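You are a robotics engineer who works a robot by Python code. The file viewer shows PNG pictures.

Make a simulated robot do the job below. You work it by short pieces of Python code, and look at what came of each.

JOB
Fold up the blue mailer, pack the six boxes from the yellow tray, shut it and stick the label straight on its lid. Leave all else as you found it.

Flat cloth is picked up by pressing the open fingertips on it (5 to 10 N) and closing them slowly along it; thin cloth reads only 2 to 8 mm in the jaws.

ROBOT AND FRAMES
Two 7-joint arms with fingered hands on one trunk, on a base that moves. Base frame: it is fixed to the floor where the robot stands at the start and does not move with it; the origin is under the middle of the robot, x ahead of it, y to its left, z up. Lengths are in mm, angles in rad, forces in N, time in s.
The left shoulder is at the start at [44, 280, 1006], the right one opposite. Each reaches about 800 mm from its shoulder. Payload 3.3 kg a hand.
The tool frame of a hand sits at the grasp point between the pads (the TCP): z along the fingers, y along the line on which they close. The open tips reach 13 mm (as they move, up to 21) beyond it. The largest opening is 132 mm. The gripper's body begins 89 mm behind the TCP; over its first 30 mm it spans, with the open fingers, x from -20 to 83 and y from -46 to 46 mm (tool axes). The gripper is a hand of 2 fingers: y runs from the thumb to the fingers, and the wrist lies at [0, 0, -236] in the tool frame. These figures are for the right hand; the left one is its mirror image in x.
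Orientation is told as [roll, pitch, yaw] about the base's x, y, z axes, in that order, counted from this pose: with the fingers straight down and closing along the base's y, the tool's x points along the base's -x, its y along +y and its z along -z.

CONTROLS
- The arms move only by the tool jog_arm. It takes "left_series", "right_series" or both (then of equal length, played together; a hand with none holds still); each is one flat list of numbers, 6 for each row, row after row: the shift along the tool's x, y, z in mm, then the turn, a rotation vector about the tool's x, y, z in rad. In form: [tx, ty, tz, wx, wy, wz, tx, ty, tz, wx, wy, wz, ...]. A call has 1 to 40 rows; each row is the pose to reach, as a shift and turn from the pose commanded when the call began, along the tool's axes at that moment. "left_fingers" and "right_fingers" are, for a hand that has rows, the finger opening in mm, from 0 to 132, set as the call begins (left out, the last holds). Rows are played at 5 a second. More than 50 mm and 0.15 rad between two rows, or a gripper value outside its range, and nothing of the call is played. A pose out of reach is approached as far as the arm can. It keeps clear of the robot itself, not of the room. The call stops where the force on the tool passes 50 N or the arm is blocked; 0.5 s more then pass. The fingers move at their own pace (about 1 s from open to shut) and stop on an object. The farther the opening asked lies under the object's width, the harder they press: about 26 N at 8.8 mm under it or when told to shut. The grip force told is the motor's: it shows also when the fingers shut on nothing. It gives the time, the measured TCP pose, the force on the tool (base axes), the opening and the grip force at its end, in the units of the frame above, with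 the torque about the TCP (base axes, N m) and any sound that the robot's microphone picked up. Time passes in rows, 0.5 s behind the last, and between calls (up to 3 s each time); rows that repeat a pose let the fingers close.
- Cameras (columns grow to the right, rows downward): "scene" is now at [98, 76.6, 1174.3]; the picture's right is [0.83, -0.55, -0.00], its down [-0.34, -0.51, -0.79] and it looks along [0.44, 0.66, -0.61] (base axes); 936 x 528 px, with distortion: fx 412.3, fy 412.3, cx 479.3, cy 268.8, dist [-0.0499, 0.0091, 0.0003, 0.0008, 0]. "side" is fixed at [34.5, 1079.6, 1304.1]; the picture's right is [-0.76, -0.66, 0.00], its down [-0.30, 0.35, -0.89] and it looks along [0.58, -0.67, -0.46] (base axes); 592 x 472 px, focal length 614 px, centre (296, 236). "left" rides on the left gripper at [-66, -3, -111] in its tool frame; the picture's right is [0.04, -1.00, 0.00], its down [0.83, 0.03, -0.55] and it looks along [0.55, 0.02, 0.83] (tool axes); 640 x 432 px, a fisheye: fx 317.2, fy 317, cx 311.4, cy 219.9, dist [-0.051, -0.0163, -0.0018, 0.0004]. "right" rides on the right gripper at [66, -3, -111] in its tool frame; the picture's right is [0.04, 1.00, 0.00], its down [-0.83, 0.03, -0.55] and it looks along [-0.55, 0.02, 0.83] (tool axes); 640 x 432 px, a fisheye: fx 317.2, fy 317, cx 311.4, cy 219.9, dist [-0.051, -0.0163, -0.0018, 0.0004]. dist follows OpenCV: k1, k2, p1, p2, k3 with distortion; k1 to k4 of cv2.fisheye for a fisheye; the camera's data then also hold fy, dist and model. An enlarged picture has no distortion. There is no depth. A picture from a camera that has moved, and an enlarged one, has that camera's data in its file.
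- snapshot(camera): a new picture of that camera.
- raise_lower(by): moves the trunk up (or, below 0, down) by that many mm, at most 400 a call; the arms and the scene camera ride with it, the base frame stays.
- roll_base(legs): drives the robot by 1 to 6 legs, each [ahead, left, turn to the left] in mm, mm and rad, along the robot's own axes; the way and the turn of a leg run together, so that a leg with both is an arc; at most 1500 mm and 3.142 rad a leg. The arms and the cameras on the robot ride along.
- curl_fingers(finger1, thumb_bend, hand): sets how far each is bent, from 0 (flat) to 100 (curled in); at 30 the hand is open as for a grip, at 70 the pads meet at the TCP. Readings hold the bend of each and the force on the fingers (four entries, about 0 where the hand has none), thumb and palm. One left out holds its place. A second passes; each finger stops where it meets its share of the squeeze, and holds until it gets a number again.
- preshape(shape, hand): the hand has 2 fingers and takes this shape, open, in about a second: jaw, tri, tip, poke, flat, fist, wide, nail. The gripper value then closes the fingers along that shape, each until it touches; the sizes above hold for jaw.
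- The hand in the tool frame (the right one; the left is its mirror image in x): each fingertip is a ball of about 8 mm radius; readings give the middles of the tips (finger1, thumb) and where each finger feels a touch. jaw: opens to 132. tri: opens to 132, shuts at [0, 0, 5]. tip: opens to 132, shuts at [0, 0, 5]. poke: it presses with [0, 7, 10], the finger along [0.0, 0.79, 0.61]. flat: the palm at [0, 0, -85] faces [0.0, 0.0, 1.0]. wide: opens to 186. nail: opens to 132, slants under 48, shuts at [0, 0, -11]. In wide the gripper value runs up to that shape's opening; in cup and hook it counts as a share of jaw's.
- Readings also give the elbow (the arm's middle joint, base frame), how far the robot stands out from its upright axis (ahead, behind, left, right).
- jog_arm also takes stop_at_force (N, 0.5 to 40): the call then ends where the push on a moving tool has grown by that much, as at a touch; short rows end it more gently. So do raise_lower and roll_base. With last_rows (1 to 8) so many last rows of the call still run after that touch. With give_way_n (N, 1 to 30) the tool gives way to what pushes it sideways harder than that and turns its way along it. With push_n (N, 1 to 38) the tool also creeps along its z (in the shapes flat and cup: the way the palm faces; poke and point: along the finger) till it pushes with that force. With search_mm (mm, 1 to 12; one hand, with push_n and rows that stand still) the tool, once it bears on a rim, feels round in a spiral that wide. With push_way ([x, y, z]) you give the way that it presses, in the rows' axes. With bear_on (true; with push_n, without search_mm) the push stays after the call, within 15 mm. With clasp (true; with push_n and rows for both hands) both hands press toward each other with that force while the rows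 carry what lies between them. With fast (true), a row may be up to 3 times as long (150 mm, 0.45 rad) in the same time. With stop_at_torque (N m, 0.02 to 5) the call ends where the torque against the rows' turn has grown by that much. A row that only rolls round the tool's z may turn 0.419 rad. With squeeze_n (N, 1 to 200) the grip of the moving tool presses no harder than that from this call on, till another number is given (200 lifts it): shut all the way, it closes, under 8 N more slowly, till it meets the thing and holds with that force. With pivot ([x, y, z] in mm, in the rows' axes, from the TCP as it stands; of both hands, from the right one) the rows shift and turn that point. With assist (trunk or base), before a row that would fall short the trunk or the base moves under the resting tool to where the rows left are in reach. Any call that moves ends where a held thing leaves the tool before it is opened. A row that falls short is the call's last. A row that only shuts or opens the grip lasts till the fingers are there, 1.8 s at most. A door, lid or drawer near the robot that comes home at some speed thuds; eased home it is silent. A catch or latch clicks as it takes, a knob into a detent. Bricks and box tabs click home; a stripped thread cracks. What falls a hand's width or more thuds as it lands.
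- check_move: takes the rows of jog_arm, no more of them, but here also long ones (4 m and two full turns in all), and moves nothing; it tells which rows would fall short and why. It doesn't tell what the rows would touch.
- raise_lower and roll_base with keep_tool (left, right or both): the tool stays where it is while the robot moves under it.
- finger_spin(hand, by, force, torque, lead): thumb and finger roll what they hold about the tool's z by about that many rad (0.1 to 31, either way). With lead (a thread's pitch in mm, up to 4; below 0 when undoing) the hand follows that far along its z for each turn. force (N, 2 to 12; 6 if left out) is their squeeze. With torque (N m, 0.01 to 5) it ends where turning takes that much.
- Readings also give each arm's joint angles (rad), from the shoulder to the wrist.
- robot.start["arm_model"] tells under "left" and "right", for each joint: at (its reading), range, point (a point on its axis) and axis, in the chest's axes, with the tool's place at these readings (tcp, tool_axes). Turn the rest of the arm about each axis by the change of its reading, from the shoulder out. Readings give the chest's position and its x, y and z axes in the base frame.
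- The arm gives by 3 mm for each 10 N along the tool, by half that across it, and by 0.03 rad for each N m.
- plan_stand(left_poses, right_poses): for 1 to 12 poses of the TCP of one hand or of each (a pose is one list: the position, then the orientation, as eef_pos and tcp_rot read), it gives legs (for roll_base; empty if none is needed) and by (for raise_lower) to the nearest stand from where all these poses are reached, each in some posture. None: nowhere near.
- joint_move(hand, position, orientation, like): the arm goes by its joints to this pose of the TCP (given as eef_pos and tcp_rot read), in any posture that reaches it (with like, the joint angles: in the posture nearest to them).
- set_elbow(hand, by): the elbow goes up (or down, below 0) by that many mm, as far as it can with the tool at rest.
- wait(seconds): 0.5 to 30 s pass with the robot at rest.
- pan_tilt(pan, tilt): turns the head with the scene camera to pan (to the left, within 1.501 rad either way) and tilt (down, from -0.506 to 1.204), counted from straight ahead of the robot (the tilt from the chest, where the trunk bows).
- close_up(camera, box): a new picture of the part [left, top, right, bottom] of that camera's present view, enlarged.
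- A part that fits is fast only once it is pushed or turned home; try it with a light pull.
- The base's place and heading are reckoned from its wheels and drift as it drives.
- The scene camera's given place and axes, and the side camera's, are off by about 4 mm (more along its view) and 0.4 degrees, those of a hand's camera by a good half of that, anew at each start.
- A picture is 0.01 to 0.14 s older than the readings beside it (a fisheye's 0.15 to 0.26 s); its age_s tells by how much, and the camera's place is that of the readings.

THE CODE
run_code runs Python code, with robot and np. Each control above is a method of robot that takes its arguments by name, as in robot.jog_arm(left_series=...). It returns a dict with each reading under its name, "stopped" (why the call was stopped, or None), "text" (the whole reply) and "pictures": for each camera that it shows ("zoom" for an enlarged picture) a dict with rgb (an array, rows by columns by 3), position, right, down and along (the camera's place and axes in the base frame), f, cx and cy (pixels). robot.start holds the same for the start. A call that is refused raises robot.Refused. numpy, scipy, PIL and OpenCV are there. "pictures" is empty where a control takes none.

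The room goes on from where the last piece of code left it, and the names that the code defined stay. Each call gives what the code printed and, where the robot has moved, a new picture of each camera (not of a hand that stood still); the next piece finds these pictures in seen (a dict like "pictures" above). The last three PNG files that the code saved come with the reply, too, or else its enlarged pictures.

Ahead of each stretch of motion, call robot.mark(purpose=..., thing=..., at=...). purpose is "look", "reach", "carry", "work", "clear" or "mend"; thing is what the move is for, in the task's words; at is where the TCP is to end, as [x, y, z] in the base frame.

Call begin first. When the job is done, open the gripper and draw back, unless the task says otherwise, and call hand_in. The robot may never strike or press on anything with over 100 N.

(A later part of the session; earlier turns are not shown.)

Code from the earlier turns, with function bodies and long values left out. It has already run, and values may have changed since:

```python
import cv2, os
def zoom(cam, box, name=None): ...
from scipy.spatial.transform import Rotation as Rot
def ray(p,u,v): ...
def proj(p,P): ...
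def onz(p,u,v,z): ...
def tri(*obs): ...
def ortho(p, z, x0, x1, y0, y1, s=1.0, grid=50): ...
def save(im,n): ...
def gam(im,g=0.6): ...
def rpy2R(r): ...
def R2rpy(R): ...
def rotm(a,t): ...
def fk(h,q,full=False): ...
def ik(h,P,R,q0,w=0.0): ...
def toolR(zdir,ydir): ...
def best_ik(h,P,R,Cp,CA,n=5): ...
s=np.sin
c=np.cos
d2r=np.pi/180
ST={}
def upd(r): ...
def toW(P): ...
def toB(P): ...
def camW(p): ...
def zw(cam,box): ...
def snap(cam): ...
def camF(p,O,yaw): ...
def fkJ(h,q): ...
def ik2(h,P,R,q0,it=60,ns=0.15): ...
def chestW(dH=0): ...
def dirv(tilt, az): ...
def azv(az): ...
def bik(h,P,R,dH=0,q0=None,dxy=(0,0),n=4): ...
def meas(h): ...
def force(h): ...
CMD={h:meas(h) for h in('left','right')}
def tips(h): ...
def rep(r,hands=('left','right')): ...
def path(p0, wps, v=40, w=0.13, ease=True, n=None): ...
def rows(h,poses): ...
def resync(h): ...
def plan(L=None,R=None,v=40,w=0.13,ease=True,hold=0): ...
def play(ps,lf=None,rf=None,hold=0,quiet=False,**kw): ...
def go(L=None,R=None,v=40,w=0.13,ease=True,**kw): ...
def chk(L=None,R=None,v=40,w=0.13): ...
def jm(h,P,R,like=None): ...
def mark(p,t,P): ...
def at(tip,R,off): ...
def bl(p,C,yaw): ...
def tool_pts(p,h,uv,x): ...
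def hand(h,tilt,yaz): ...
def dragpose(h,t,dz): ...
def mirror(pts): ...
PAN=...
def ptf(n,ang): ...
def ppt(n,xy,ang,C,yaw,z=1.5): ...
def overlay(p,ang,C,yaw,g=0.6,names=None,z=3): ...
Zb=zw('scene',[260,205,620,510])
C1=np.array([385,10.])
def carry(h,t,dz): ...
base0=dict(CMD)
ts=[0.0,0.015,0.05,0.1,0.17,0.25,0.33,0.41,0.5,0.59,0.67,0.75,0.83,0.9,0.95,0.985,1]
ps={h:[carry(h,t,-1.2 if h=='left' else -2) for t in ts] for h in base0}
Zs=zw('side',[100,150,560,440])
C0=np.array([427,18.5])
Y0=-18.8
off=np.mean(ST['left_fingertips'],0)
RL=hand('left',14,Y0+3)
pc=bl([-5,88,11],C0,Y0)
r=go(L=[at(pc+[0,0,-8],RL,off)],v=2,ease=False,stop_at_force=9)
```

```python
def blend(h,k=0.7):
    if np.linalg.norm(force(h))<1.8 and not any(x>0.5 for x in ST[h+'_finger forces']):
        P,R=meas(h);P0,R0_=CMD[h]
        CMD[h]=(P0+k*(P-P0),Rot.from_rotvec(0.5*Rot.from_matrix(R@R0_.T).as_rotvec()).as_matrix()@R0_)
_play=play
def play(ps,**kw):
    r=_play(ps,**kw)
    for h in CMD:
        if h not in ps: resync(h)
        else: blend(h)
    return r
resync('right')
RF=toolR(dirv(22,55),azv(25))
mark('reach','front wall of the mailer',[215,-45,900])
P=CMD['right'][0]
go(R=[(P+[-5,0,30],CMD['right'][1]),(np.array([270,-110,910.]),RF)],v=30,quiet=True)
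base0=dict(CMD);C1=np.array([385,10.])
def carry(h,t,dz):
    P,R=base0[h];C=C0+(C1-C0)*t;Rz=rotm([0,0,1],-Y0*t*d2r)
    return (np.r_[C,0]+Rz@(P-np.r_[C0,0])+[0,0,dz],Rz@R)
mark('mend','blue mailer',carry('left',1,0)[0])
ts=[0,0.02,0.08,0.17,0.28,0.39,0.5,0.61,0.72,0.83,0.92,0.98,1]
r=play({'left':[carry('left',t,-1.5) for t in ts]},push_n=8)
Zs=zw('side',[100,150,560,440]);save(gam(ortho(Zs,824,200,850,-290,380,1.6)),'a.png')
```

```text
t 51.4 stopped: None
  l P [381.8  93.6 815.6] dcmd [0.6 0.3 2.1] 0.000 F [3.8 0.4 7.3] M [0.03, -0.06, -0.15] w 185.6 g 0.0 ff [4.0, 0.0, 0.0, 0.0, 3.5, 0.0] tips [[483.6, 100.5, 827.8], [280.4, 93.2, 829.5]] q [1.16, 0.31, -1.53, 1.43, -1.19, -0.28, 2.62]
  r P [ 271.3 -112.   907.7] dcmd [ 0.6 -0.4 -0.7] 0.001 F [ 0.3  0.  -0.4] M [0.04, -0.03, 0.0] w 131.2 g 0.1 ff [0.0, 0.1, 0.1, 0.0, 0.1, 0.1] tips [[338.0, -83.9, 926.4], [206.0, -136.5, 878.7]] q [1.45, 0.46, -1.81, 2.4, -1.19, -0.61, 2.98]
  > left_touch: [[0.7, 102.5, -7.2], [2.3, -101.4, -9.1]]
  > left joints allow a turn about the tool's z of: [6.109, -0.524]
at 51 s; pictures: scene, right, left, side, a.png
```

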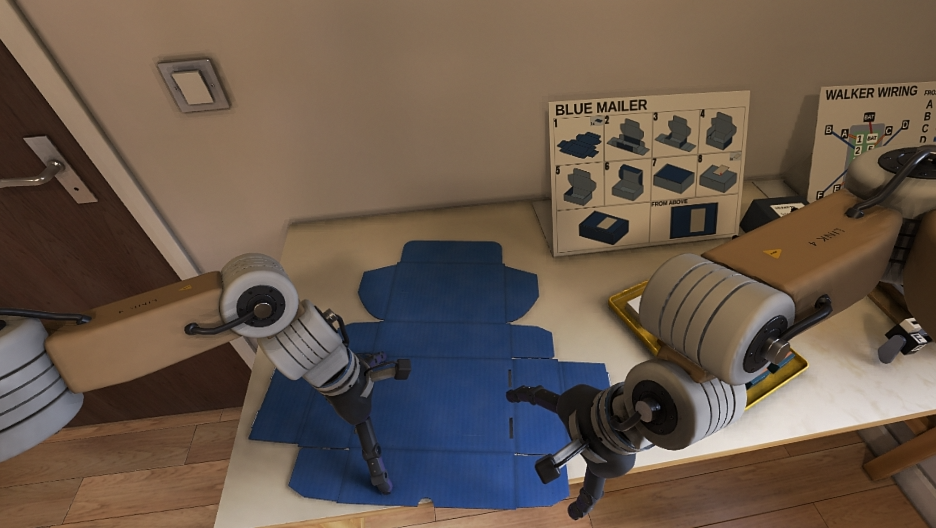

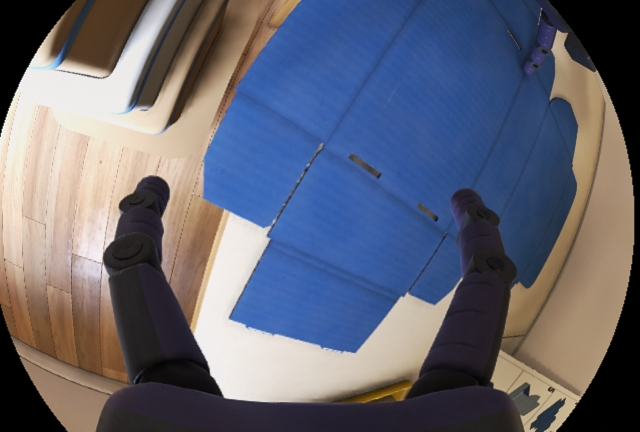

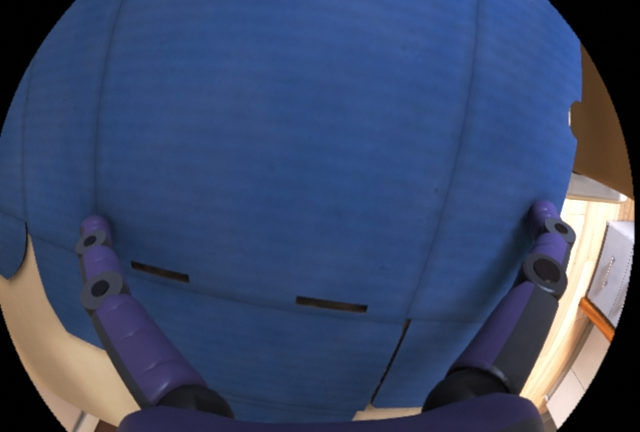

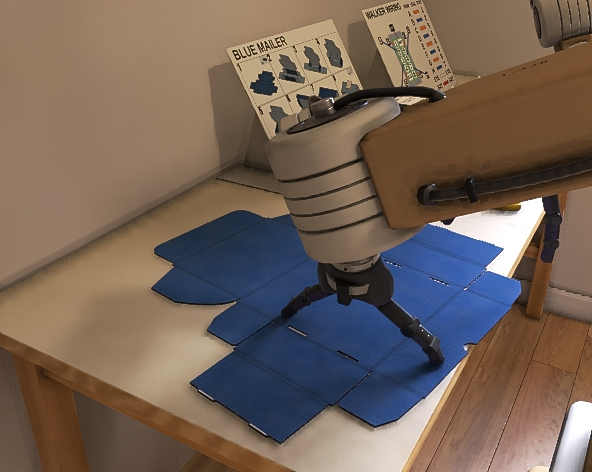

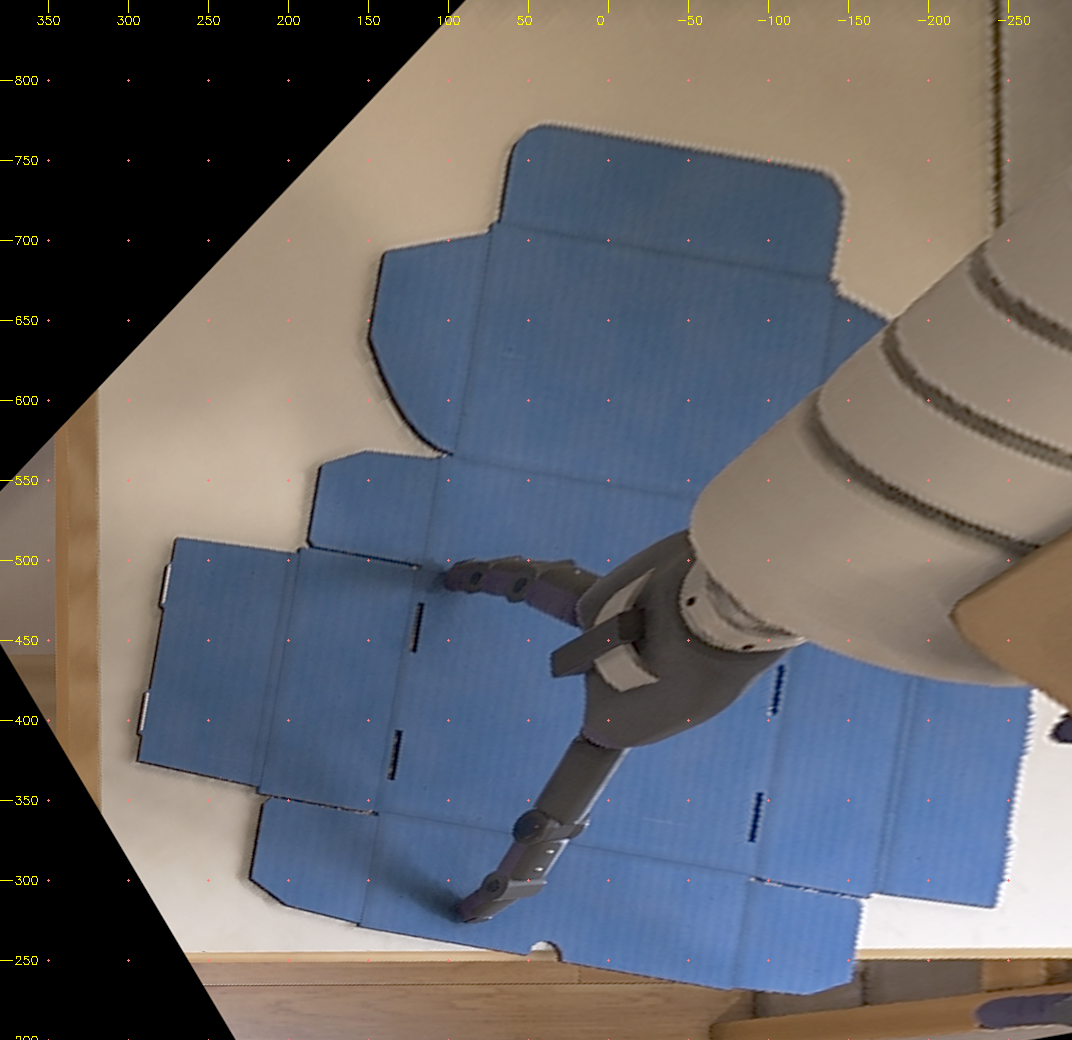

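```python
C=np.array([398.5,14.5]);YW=-9.7
off=np.array([0.5,0,-13.4])
RL=hand('left',16,2)
pc=bl([82,62,9],C,YW)
b=bik('left',*at(pc,RL,off),q0=ST['left_joint angles']);print(np.round(b[1],2).tolist(),b[2],b[3])
mark('reach','base of the mailer',pc)
P,R=CMD['left']
go(L=[(P+[3,0,14],R),at(pc+[-5,0,12],RL,off),at(pc+[0,0,1.5],RL,off)],v=25,quiet=True)
mark('work','base of the mailer',pc)
play({'left':[CMD['left']]*3},push_n=12,bear_on=True)
mark('reach','front wall of the mailer',[225,-45,810])
r=upd(robot.preshape(shape='poke',hand='right'));rep(r);print(ST['right_fingertips'],ST['right_bend'],ST['right_gripper_width'])
a=zw('right',[120,90,560,400]);save(gam(a['rgb']),'a.png')
b=zw('scene',[470,340,680,528]);save(gam(b['rgb']),'b.png')
```

```text
[1.36, -0.16, -2.16, 0.5, -0.84, 0.52, 2.52] 2.096293044532205e-05 0.2435691002994802
t 54.6 stopped: None
  l P [493.4  55.9 816.1] dcmd [-0.6  0.9  3.4] 0.000 F [-4.1  2.6 11.4] M [0.06, -0.27, 0.0] w 185.4 g 0.1 ff [6.6, 0.0, 0.0, 0.0, 4.4, 0.1] tips [[596.3, 64.3, 828.8], [391.9, 56.1, 830.1]] q [1.3, -0.23, -2.11, 0.3, -0.92, 0.55, 2.39]
  r P [ 271.  -112.3  907.6] dcmd [ 0.   0.1 -0.1] 0.001 F [ 0.4 -0.8  0.3] M [0.03, -0.01, 0.01] w 131.2 g 0.1 ff [0.0, 0.0, 0.0, 0.0, 0.1, 0.0] tips [[337.8, -84.2, 926.3], [205.7, -136.7, 878.6]] q [1.45, 0.46, -1.81, 2.39, -1.19, -0.6, 2.98]
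  > left_touch: [[2.1, 102.7, -8.6], [1.6, -101.7, -9.3]]
  > left joints allow a turn about the tool's z of: [5.934, -0.524]
t 56.2 stopped: None
  l P [493.   55.9 815.9] dcmd [-1.1  0.8  3.2] 0.002 F [-3.9  0.8  8.8] M [0.07, -0.18, 0.01] w 185.6 g 0.1 ff [5.4, 0.0, 0.0, 0.0, 4.0, 0.0] tips [[596.9, 64.9, 829.7], [391.5, 56.0, 830.0]] q [1.3, -0.23, -2.11, 0.3, -0.92, 0.55, 2.4]
  r P [ 270.8 -112.3  907.8] dcmd [-0.2 -0.1  0.2] 0.001 F [-0.4 -0.6 -0.2] M [0.01, -0.02, 0.01] w 0.0 g 0.0 ff [0.1, 0.1, 0.0, 0.0, 0.0, 0.1] tips [[273.5, -118.3, 939.0], [274.8, -109.6, 904.7]] q [1.45, 0.46, -1.81, 2.4, -1.19, -0.6, 2.98]
  > left_touch: [[2.2, 103.9, -7.8], [2.6, -100.4, -9.0]]
[[-0.2, 10.3, -30.2], [0.1, 3.5, 4.6]] [80.0, 33.0] 0.0
at 56 s; pictures: scene, right, left, side, a.png, b.png
```

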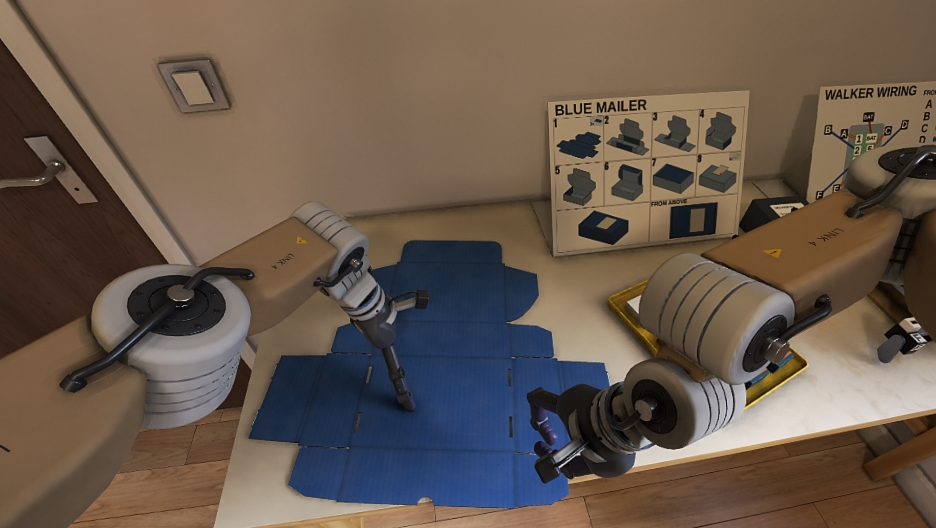

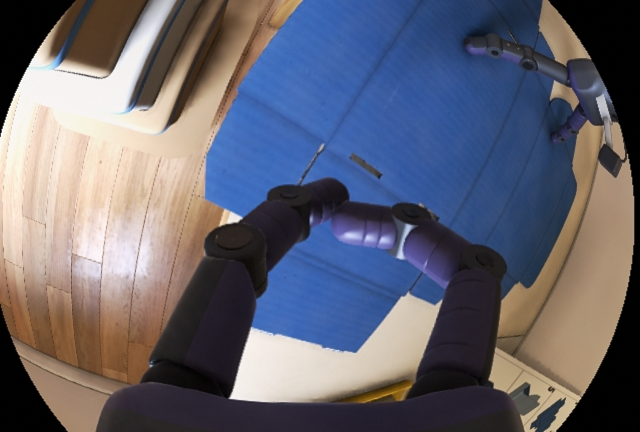

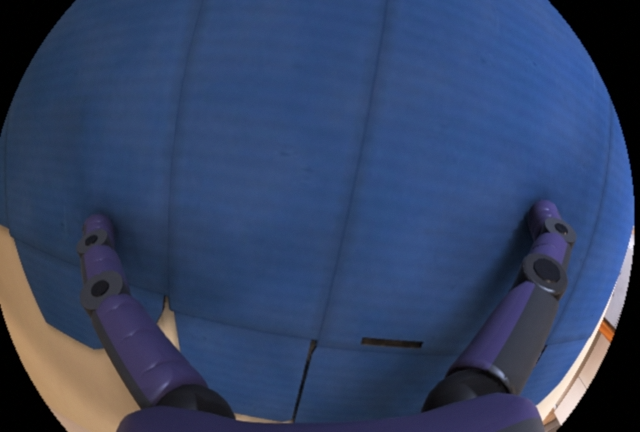

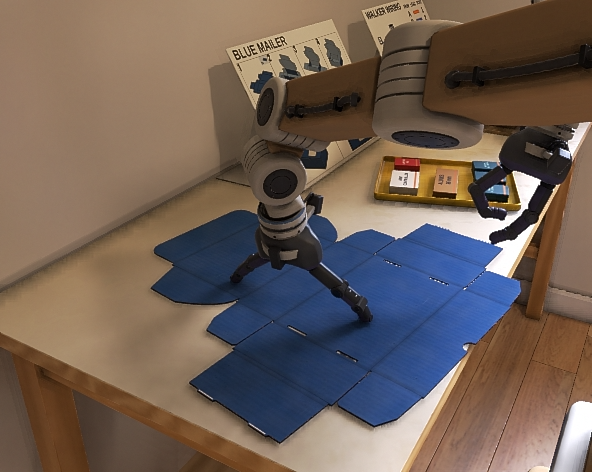

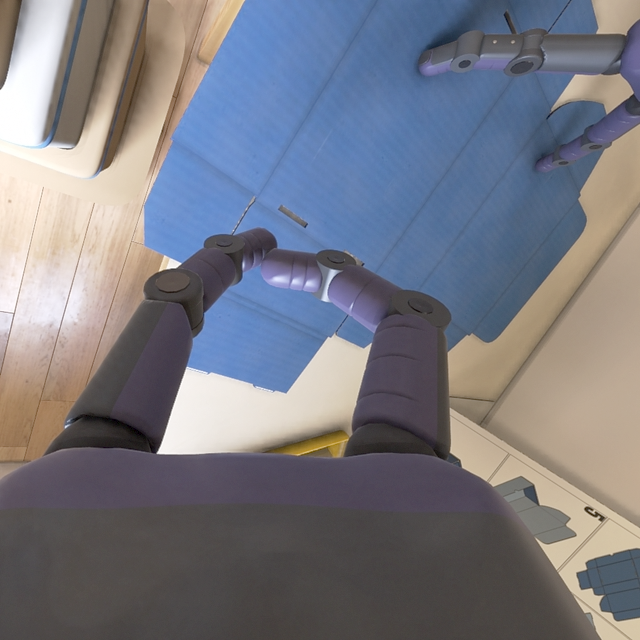

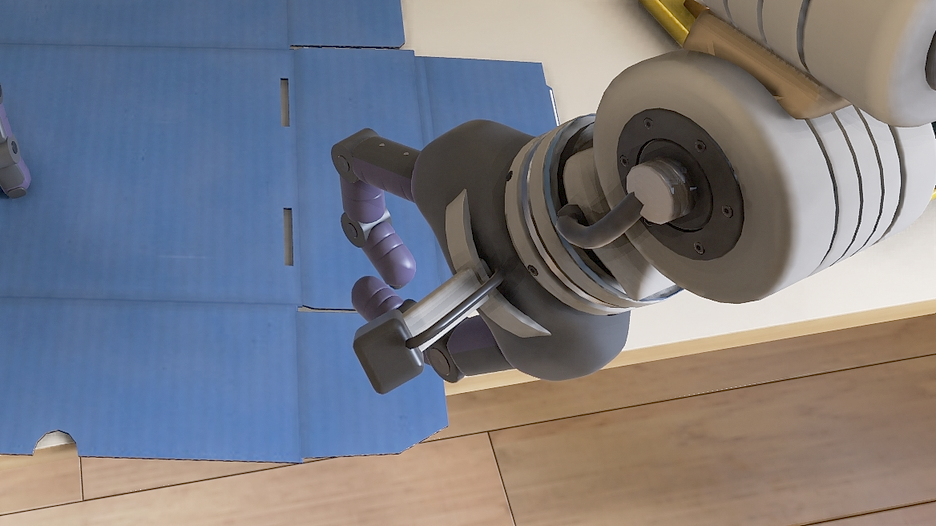

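```python
PK=np.array([0,3.5,4.6])
print(tool_pts(camW(seen['right']),'right',[(233,236),(288,193),(408,211),(486,257)],10))
def B(p): return bl(p,C,YW)
def arcF(th,r=61,Y=-80):
    ph=th*d2r-np.arcsin(9.5/r);return [-77-r*c(ph),Y,1.5+r*s(ph)]
def ikpath(h,poses,dH=0,dxy=(0,0)):
    q=ST[h+'_joint angles']
    for P,R in poses:
        b=bik(h,P,R,q0=q,dH=dH,dxy=dxy);q=b[1];print('  ',np.round(P),np.round(q,2).tolist(),'e %.1f m %.2f'%(b[2],b[3]),'elb',b[4][3].round(),'wr',b[4][5].round())
for RF in [toolR(dirv(22,65),azv(45)),toolR(dirv(15,60),azv(40))]:
    pts=[[-175,-80,30],[-168,-80,-11],[-144,-80,-11],[-137,-80,12]]+[arcF(t) for t in(45,90,118)]
    ikpath('right',[at(B(p),RF,PK) for p in pts]);print()
```

```text
[[ 10.  -24.  -36.3]
 [ 10.   -9.2  -8.8]
 [ 10.   33.9 -18.2]
 [ 10.   55.1 -44. ]]
   [209. -39. 854.] [1.32, 0.11, -1.97, 2.22, -1.1, -0.77, 2.76] e 0.0 m 0.25 elb [ 302. -292. 1178.] wr [ 172. -119. 1073.]
   [216. -40. 813.] [1.1, 0.23, -1.89, 2.07, -1.01, -0.84, 2.4] e 0.0 m 0.44 elb [ 275. -326. 1123.] wr [ 179. -120. 1032.]
   [240. -44. 813.] [1.11, 0.28, -1.85, 2.03, -0.97, -0.77, 2.3] e 0.0 m 0.49 elb [ 275. -340. 1128.] wr [ 203. -124. 1032.]
   [247. -45. 836.] [1.23, 0.26, -1.89, 2.08, -1.0, -0.71, 2.43] e 0.0 m 0.43 elb [ 291. -333. 1158.] wr [ 209. -125. 1055.]
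   [257. -47. 861.] [1.36, 0.24, -1.91, 2.13, -1.01, -0.63, 2.53] e 0.0 m 0.38 elb [ 303. -329. 1192.] wr [ 220. -127. 1081.]
   [297. -54. 886.] [1.47, 0.29, -1.89, 2.09, -0.97, -0.48, 2.46] e 0.0 m 0.43 elb [ 306. -344. 1225.] wr [ 259. -134. 1105.]
   [326. -58. 883.] [1.46, 0.33, -1.87, 1.99, -0.94, -0.41, 2.34] e 0.0 m 0.53 elb [ 304. -354. 1224.] wr [ 288. -139. 1102.]

   [209. -38. 855.] [1.39, -0.03, -1.96, 2.14, -1.21, -0.6, 2.99] e 0.0 m 0.01 elb [ 305. -250. 1199.] wr [ 179.  -91. 1083.]
   [216. -39. 814.] [1.21, 0.05, -1.95, 2.0, -1.17, -0.7, 2.74] e 0.0 m 0.26 elb [ 292. -274. 1151.] wr [ 186.  -92. 1042.]
   [240. -43. 814.] [1.23, 0.1, -1.93, 1.96, -1.12, -0.65, 2.63] e 0.0 m 0.35 elb [ 294. -288. 1157.] wr [ 209.  -96. 1042.]
   [247. -44. 837.] [1.34, 0.09, -1.94, 2.01, -1.12, -0.58, 2.71] e 0.0 m 0.29 elb [ 304. -284. 1185.] wr [ 216.  -97. 1065.]
   [257. -46. 862.] [1.45, 0.09, -1.94, 2.06, -1.11, -0.49, 2.77] e 0.0 m 0.23 elb [ 311. -284. 1217.] wr [ 227.  -99. 1090.]
   [297. -53. 886.] [1.55, 0.15, -1.93, 2.01, -1.06, -0.36, 2.67] e 0.0 m 0.33 elb [ 314. -302. 1248.] wr [ 266. -106. 1115.]
   [325. -58. 884.] [1.55, 0.19, -1.92, 1.91, -1.03, -0.3, 2.54] e 0.0 m 0.44 elb [ 313. -313. 1247.] wr [ 295. -111. 1112.]
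at 56 s; pictures: none, as the robot has not moved
```

```python
RF=toolR(dirv(22,65),azv(45))
mark('reach','front wall of the mailer',B([-144,-80,-11]))
go(R=[at(B([-176,-80,35]),RF,PK),at(B([-170,-80,-8]),RF,PK)+(18,),at(B([-158,-80,-13]),RF,PK)+(10,),at(B([-144,-80,-11]),RF,PK)+(8,)],v=25,quiet=True)
mark('work','front wall of the mailer',B(arcF(55)))
r=go(R=[at(B(p),RF,PK) for p in [[-143,-80,2],[-137,-80,14],arcF(40),arcF(55)]],v=8,hold=2)
```

```text
t 61.7 stopped: None
  l P [491.6  56.5 815.7] dcmd [-2.5  1.1  3.4] 0.017 F [ 2.7 -2.5 14. ] M [0.03, 0.25, 0.15] w 185.3 g 0.0 ff [5.8, 0.1, 0.1, 0.0, 8.2, 0.1] tips [[595.0, 65.0, 828.4], [390.4, 56.2, 831.0]] q [1.31, -0.24, -2.15, 0.3, -0.91, 0.58, 2.43]
  r P [262.6 -48.9 868.2] dcmd [-1.6 -0.9 -1.3] 0.003 F [-3.2 -0.7 -3.3] M [0.0, 0.01, 0.01] w 0.0 g 0.1 ff [0.0, 0.0, 0.0, 0.0, 5.0, 0.0] tips [[265.4, -53.7, 902.8], [263.9, -47.8, 863.1]] q [1.25, 0.29, -1.73, 2.15, -1.18, -0.64, 2.51]
  > left_touch: [[2.0, 103.9, -9.1], [3.5, -104.8, -8.5]]
  > right_touch: [-, [-3.3, 4.0, 0.4]]
  > right joints allow a turn about the tool's z of: [0.524, -5.585]
at 62 s; pictures: scene, right, side
```

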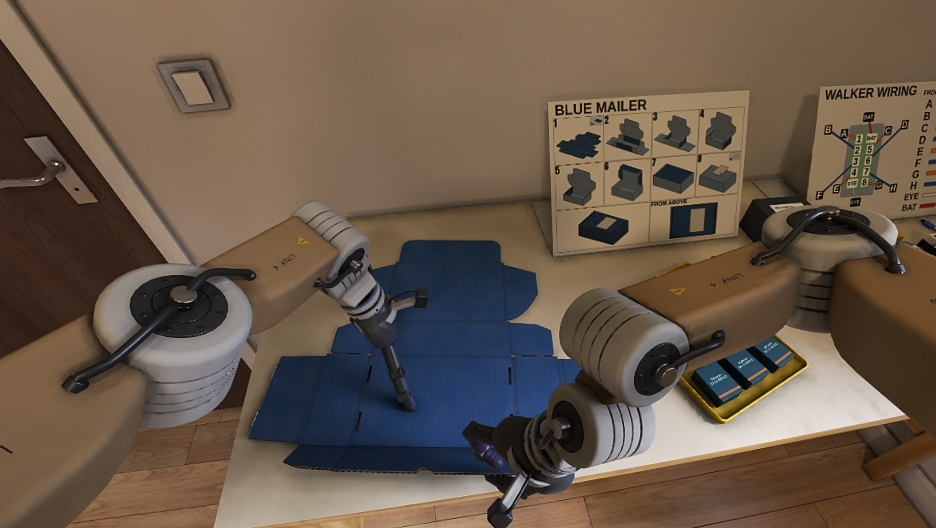

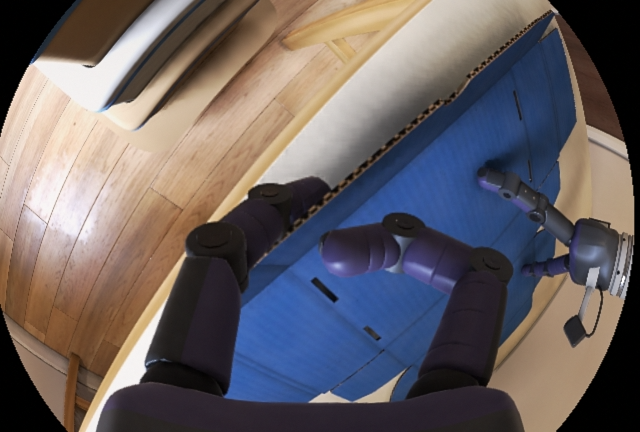

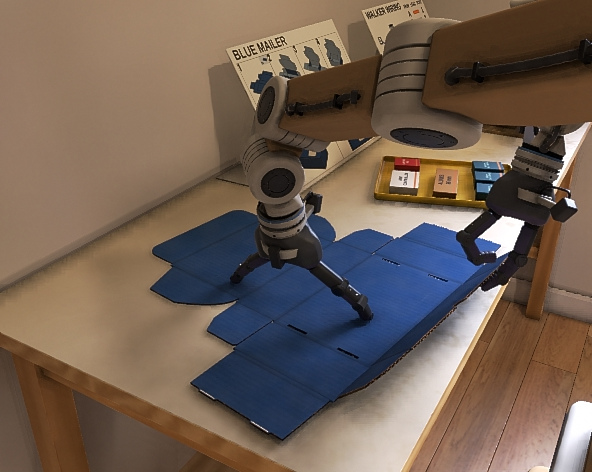

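```python
mark('work','front wall of the mailer',B(arcF(122)))
r=go(R=[at(B(arcF(t,60)),RF,PK) for t in (70,85,100,112,122)],v=9,hold=2)
Zs=zw('side',[160,190,560,460]);Zb=zw('scene',[230,300,630,528])
save(overlay(Zs,{'front':120},C,YW,names=['base','front','fearL','fearR','inL']),'a.png')
save(overlay(Zb,{'front':120},C,YW,names=['base','front','fearL','fearR','inL']),'b.png')
```

```text
t 64.5 stopped: None
  l P [496.   56.3 815.8] dcmd [ 4.8 -0.   4. ] 0.017 F [ 2.6  0.2 12.1] M [0.05, -0.41, 0.35] w 185.7 g 0.0 ff [8.1, 0.1, 0.0, 0.1, 3.8, 0.1] tips [[597.5, 65.3, 828.3], [393.5, 55.0, 830.8]] q [1.3, -0.24, -2.12, 0.3, -0.91, 0.55, 2.42]
  r P [328.2 -58.8 881.7] dcmd [-0.8  0.2  0.9] 0.003 F [-3.8 -1.   0.2] M [-0.02, 0.04, 0.03] w 0.0 g 0.0 ff [0.0, 0.0, 0.0, 0.0, 3.8, 0.1] tips [[331.0, -63.7, 916.3], [329.8, -56.9, 878.0]] q [1.3, 0.38, -1.65, 1.98, -1.12, -0.46, 2.27]
  > left_touch: [[1.5, 101.7, -8.2], [2.5, -103.3, -9.0]]
  > right_touch: [-, [-5.6, 4.3, 13.7]]
  > right joints allow a turn about the tool's z of: [0.873, -5.585]
at 64 s; pictures: scene, right, left, side, a.png, b.png
```

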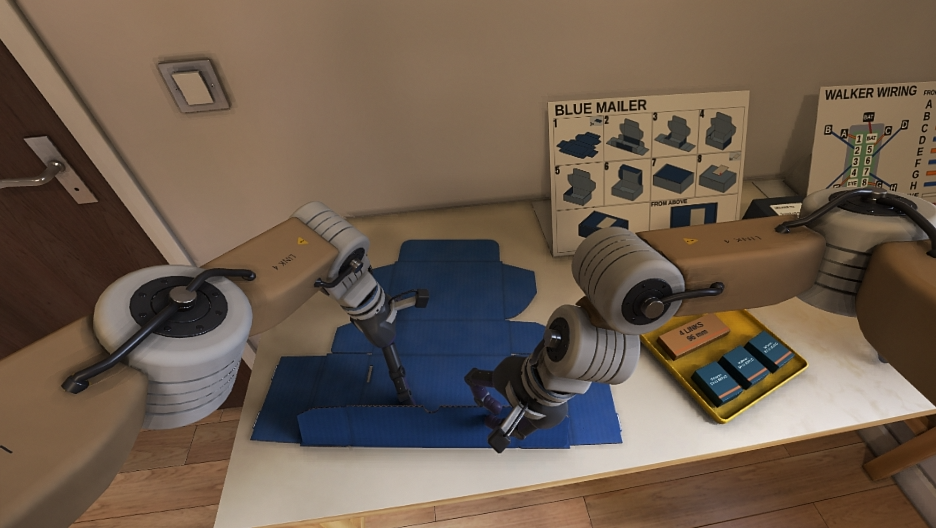

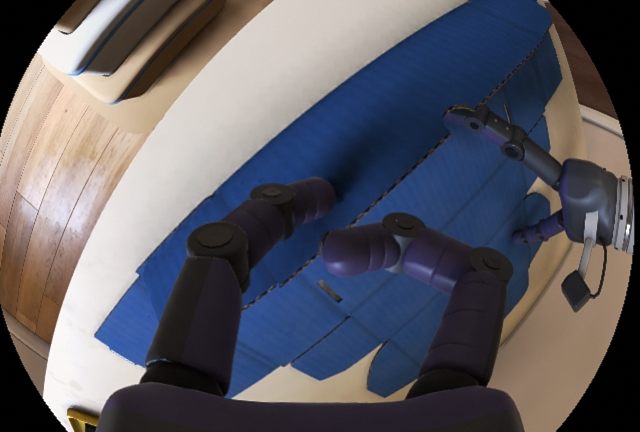

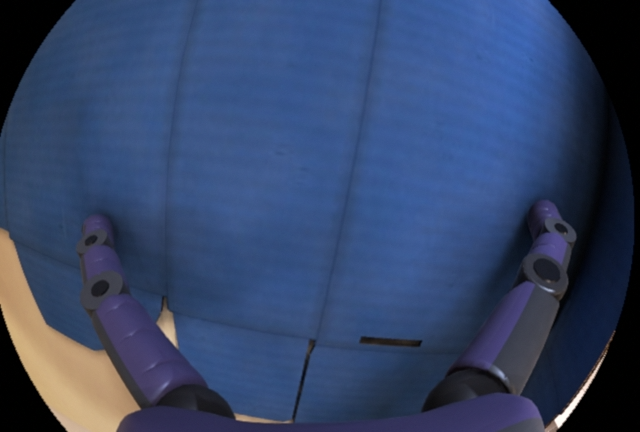

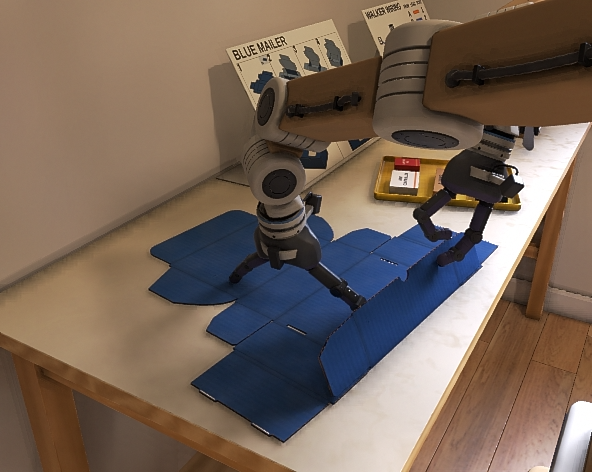

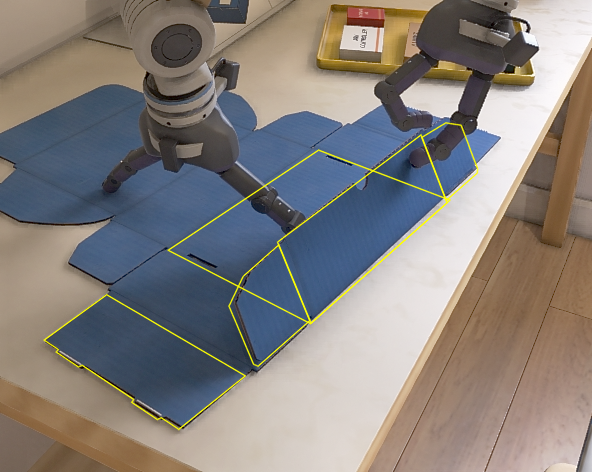

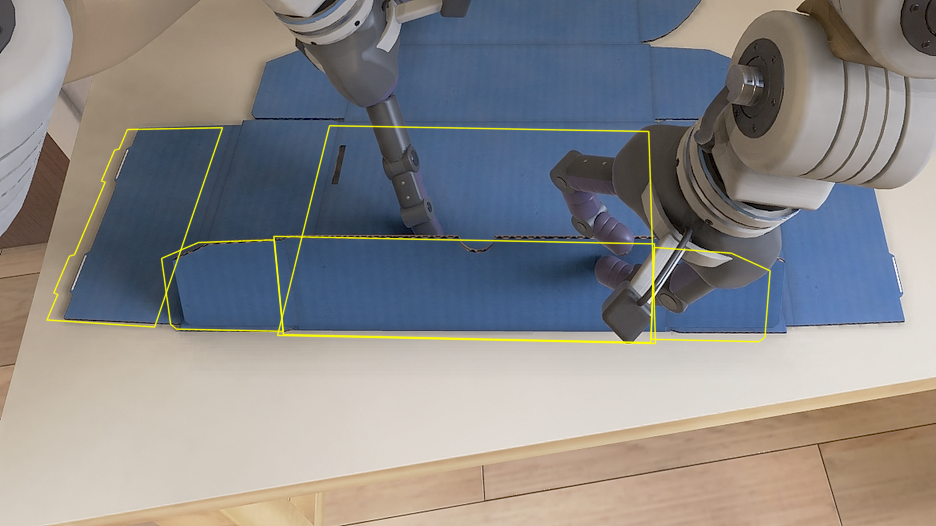

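```python
mark('clear','front wall of the mailer',B(arcF(80,62)))
r=go(R=[at(B(arcF(t,62)),RF,PK) for t in (105,92,80)],v=12,hold=1)
Zs=zw('side',[160,190,560,460]);Zb=zw('scene',[230,300,630,528])
save(overlay(Zs,{'front':90},C,YW,names=['base','front','fearL','fearR','inL']),'a.png')
```

```text
t 66.6 stopped: None
  l P [495.6  56.3 816. ] dcmd [-0.   0.6  3.7] 0.002 F [-0.3  0.2 11.2] M [0.06, -0.3, 0.28] w 185.4 g 0.1 ff [7.5, 0.1, 0.0, 0.1, 4.1, 0.1] tips [[597.1, 65.3, 828.6], [394.6, 54.5, 829.3]] q [1.3, -0.24, -2.11, 0.3, -0.92, 0.55, 2.4]
  r P [287.1 -50.6 885.1] dcmd [0.8 1.1 0.9] 0.002 F [-0.6 -0.5 -0.8] M [-0.04, 0.05, -0.02] w 0.0 g 0.1 ff [0.0, 0.1, 0.0, 0.1, 0.7, 0.0] tips [[289.8, -55.5, 919.7], [286.8, -49.3, 881.5]] q [1.29, 0.33, -1.67, 2.12, -1.2, -0.56, 2.46]
  > left_touch: [[2.4, 101.7, -6.5], [2.4, -101.9, -9.4]]
  > right_touch: [-, [-7.0, 5.2, 3.4]]
  > right joints allow a turn about the tool's z of: [0.524, -5.585]
at 67 s; pictures: scene, right, side, a.png
```

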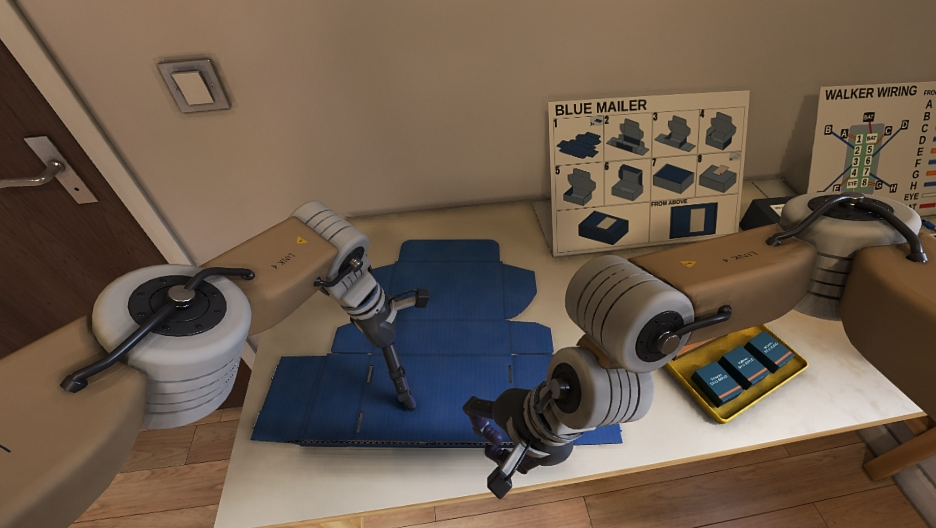

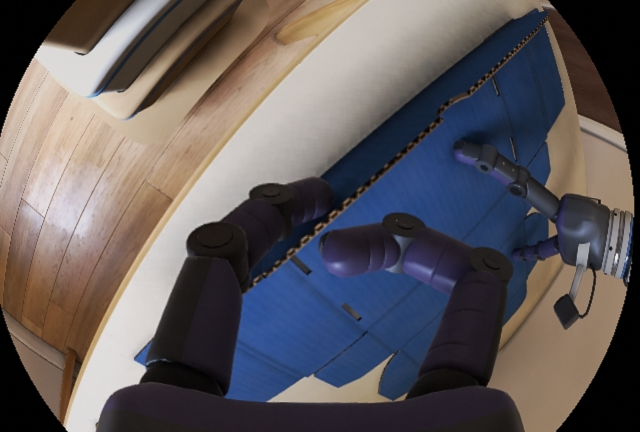

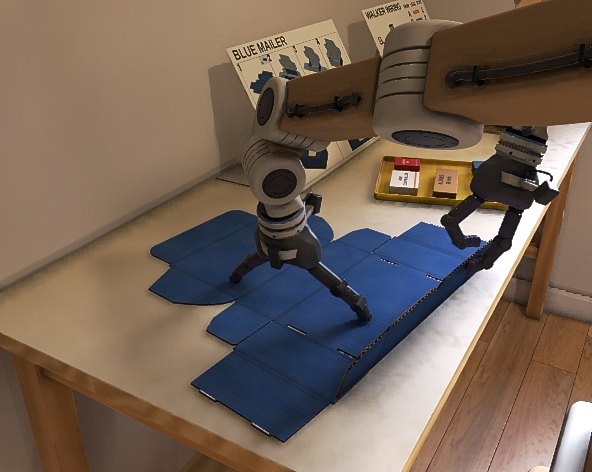

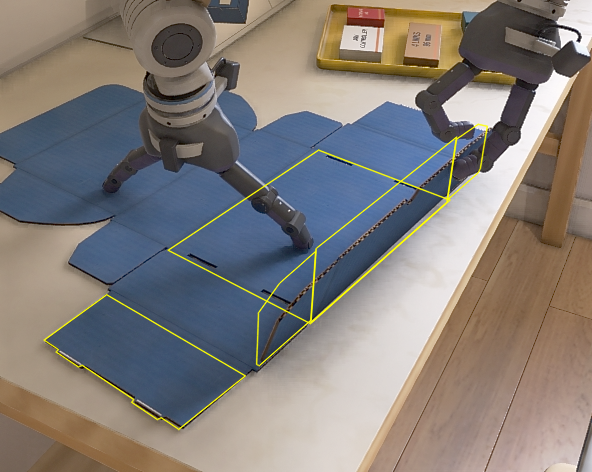

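```python
def arcF(th,r=61,Y=-80,off=9.5):
    ph=th*d2r-np.arcsin(off/r);return [-77-r*c(ph),Y,1.5+r*s(ph)]
mark('work','front wall of the mailer',B(arcF(155)))
r=go(R=[at(B(arcF(t,rr,off=o)),RF,PK) for t,rr,o in ((100,61,9),(120,61,9.5),(140,60,10),(156,59,10))],v=12,hold=2)
Zs=zw('side',[160,190,560,460])
save(overlay(Zs,{'front':155},C,YW,names=['base','front','fearL','fearR','inL']),'a.png')
```

```text
t 69.3 stopped: None
  l P [494.8  55.6 815.8] dcmd [-0.9 -0.3  3. ] 0.002 F [ 3.7  0.2 12.6] M [0.03, -0.09, 0.21] w 186.3 g 0.1 ff [7.0, 0.0, 0.1, 0.1, 5.7, 0.1] tips [[596.9, 64.4, 828.3], [392.5, 55.1, 829.1]] q [1.3, -0.24, -2.17, 0.3, -0.88, 0.59, 2.45]
  r P [352.  -65.2 864.2] dcmd [-2.3 -1.8  5.9] 0.008 F [-11.8  -2.8  13.9] M [0.07, -0.03, 0.0] w 0.0 g 0.0 ff [0.0, 0.0, 0.0, 0.0, 18.6, 0.1] tips [[354.7, -70.0, 898.8], [354.5, -62.3, 863.1]] q [1.26, 0.39, -1.66, 1.84, -1.04, -0.43, 2.09]
  > left_touch: [[2.0, 102.2, -7.7], [2.0, -102.0, -9.1]]
  > right_touch: [-, [-4.9, 5.5, 12.2]]
  > right joints allow a turn about the tool's z of: [1.047, -5.411]
at 69 s; pictures: scene, right, side, a.png
```

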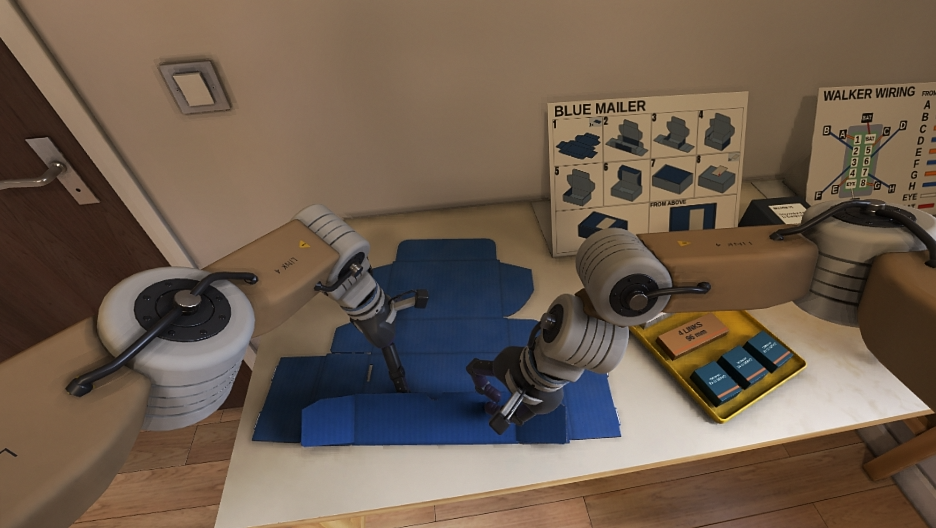

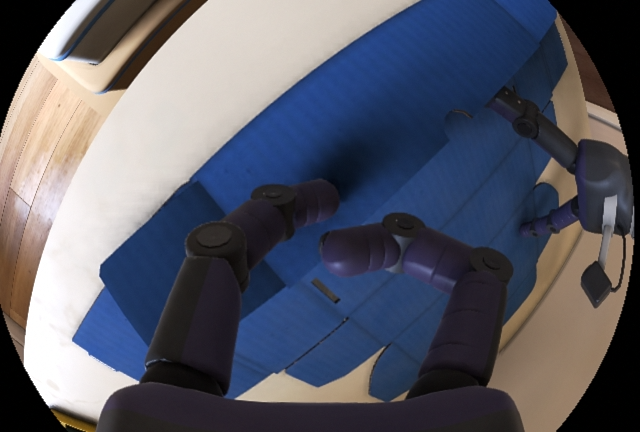

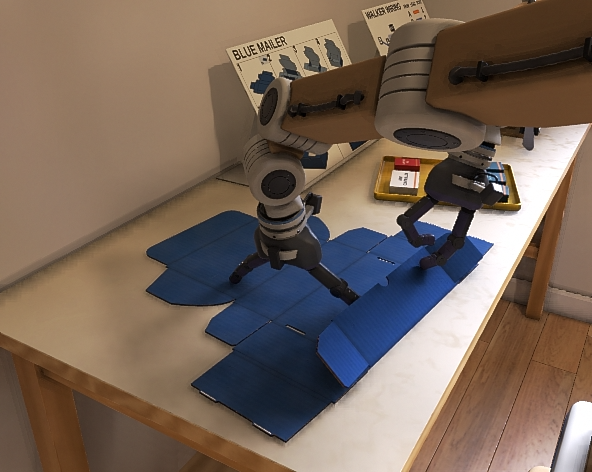

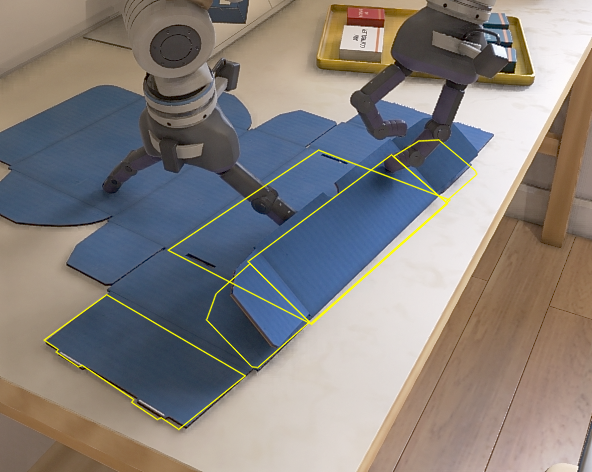

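```python
mark('clear','front wall of the mailer',B(arcF(72,62)))
r=go(R=[at(B(arcF(t,62)),RF,PK) for t in (135,115,95,75)],v=14,hold=1)
Zs=zw('side',[160,190,560,460])
save(overlay(Zs,{'front':90},C,YW,names=['base','front','fearL','fearR','inL']),'a.png')
```

```text
t 71.9 stopped: None
  l P [494.8  55.5 815.9] dcmd [0.6 0.4 3.7] 0.002 F [-0.8  1.8 11.5] M [0.08, -0.29, 0.29] w 185.4 g 0.0 ff [7.4, 0.0, 0.0, 0.0, 3.9, 0.0] tips [[597.0, 64.1, 828.2], [393.8, 54.0, 829.1]] q [1.3, -0.24, -2.13, 0.3, -0.91, 0.56, 2.41]
  r P [280.2 -50.1 883.3] dcmd [-1.1  0.8  1. ] 0.006 F [-0.5 -0.1  0.6] M [0.06, 0.03, 0.03] w 0.0 g 0.1 ff [0.0, 0.0, 0.0, 0.0, 0.0, 0.0] tips [[282.7, -54.9, 917.9], [280.9, -48.1, 878.3]] q [1.29, 0.32, -1.69, 2.13, -1.2, -0.58, 2.48]
  > left_touch: [[1.9, 103.3, -7.7], [2.0, -100.7, -8.8]]
  > right joints allow a turn about the tool's z of: [0.524, -5.585]
at 72 s; pictures: scene, right, side, a.png
```

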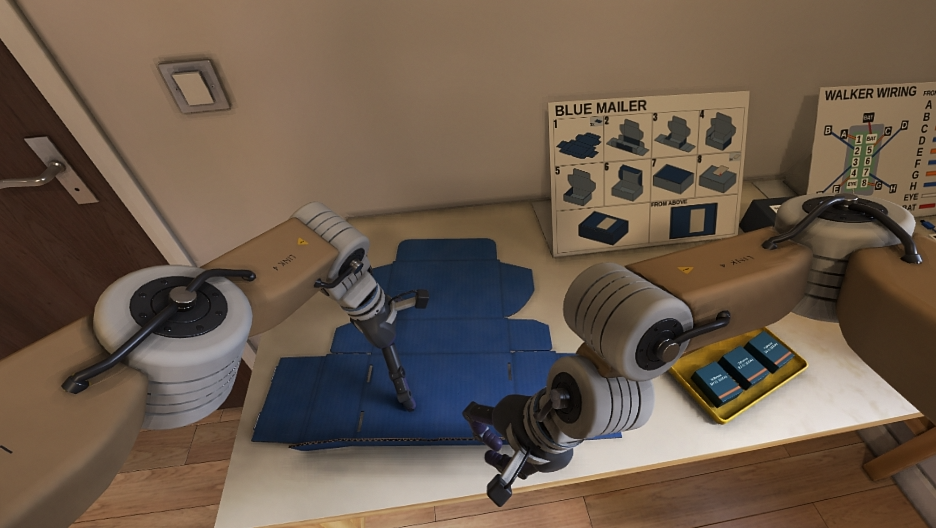

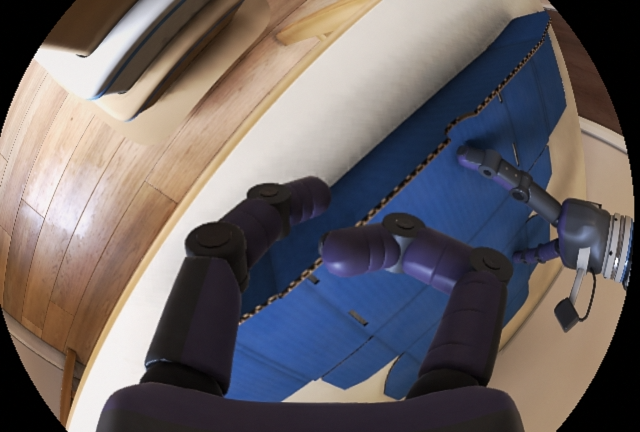

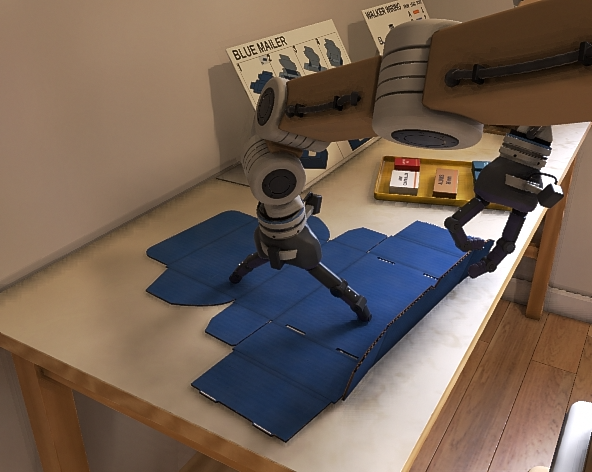

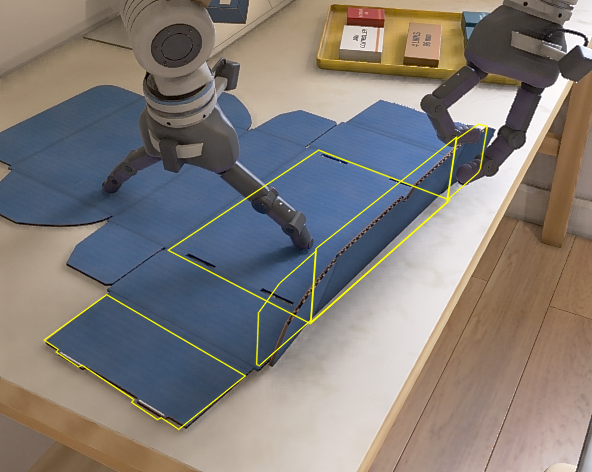

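```python
Zs1=zw('side',[290,270,450,420]);Zb1=zw('scene',[240,330,520,490]);Zs=zw('side',[130,190,560,460])
save(gam(Zs1['rgb']),'a.png');save(gam(Zb1['rgb']),'b.png')
save(gam(ortho(Zs,824,230,850,-290,380,1.6)),'c.png')
```

```text
at 72 s; pictures: a.png, b.png, c.png
```

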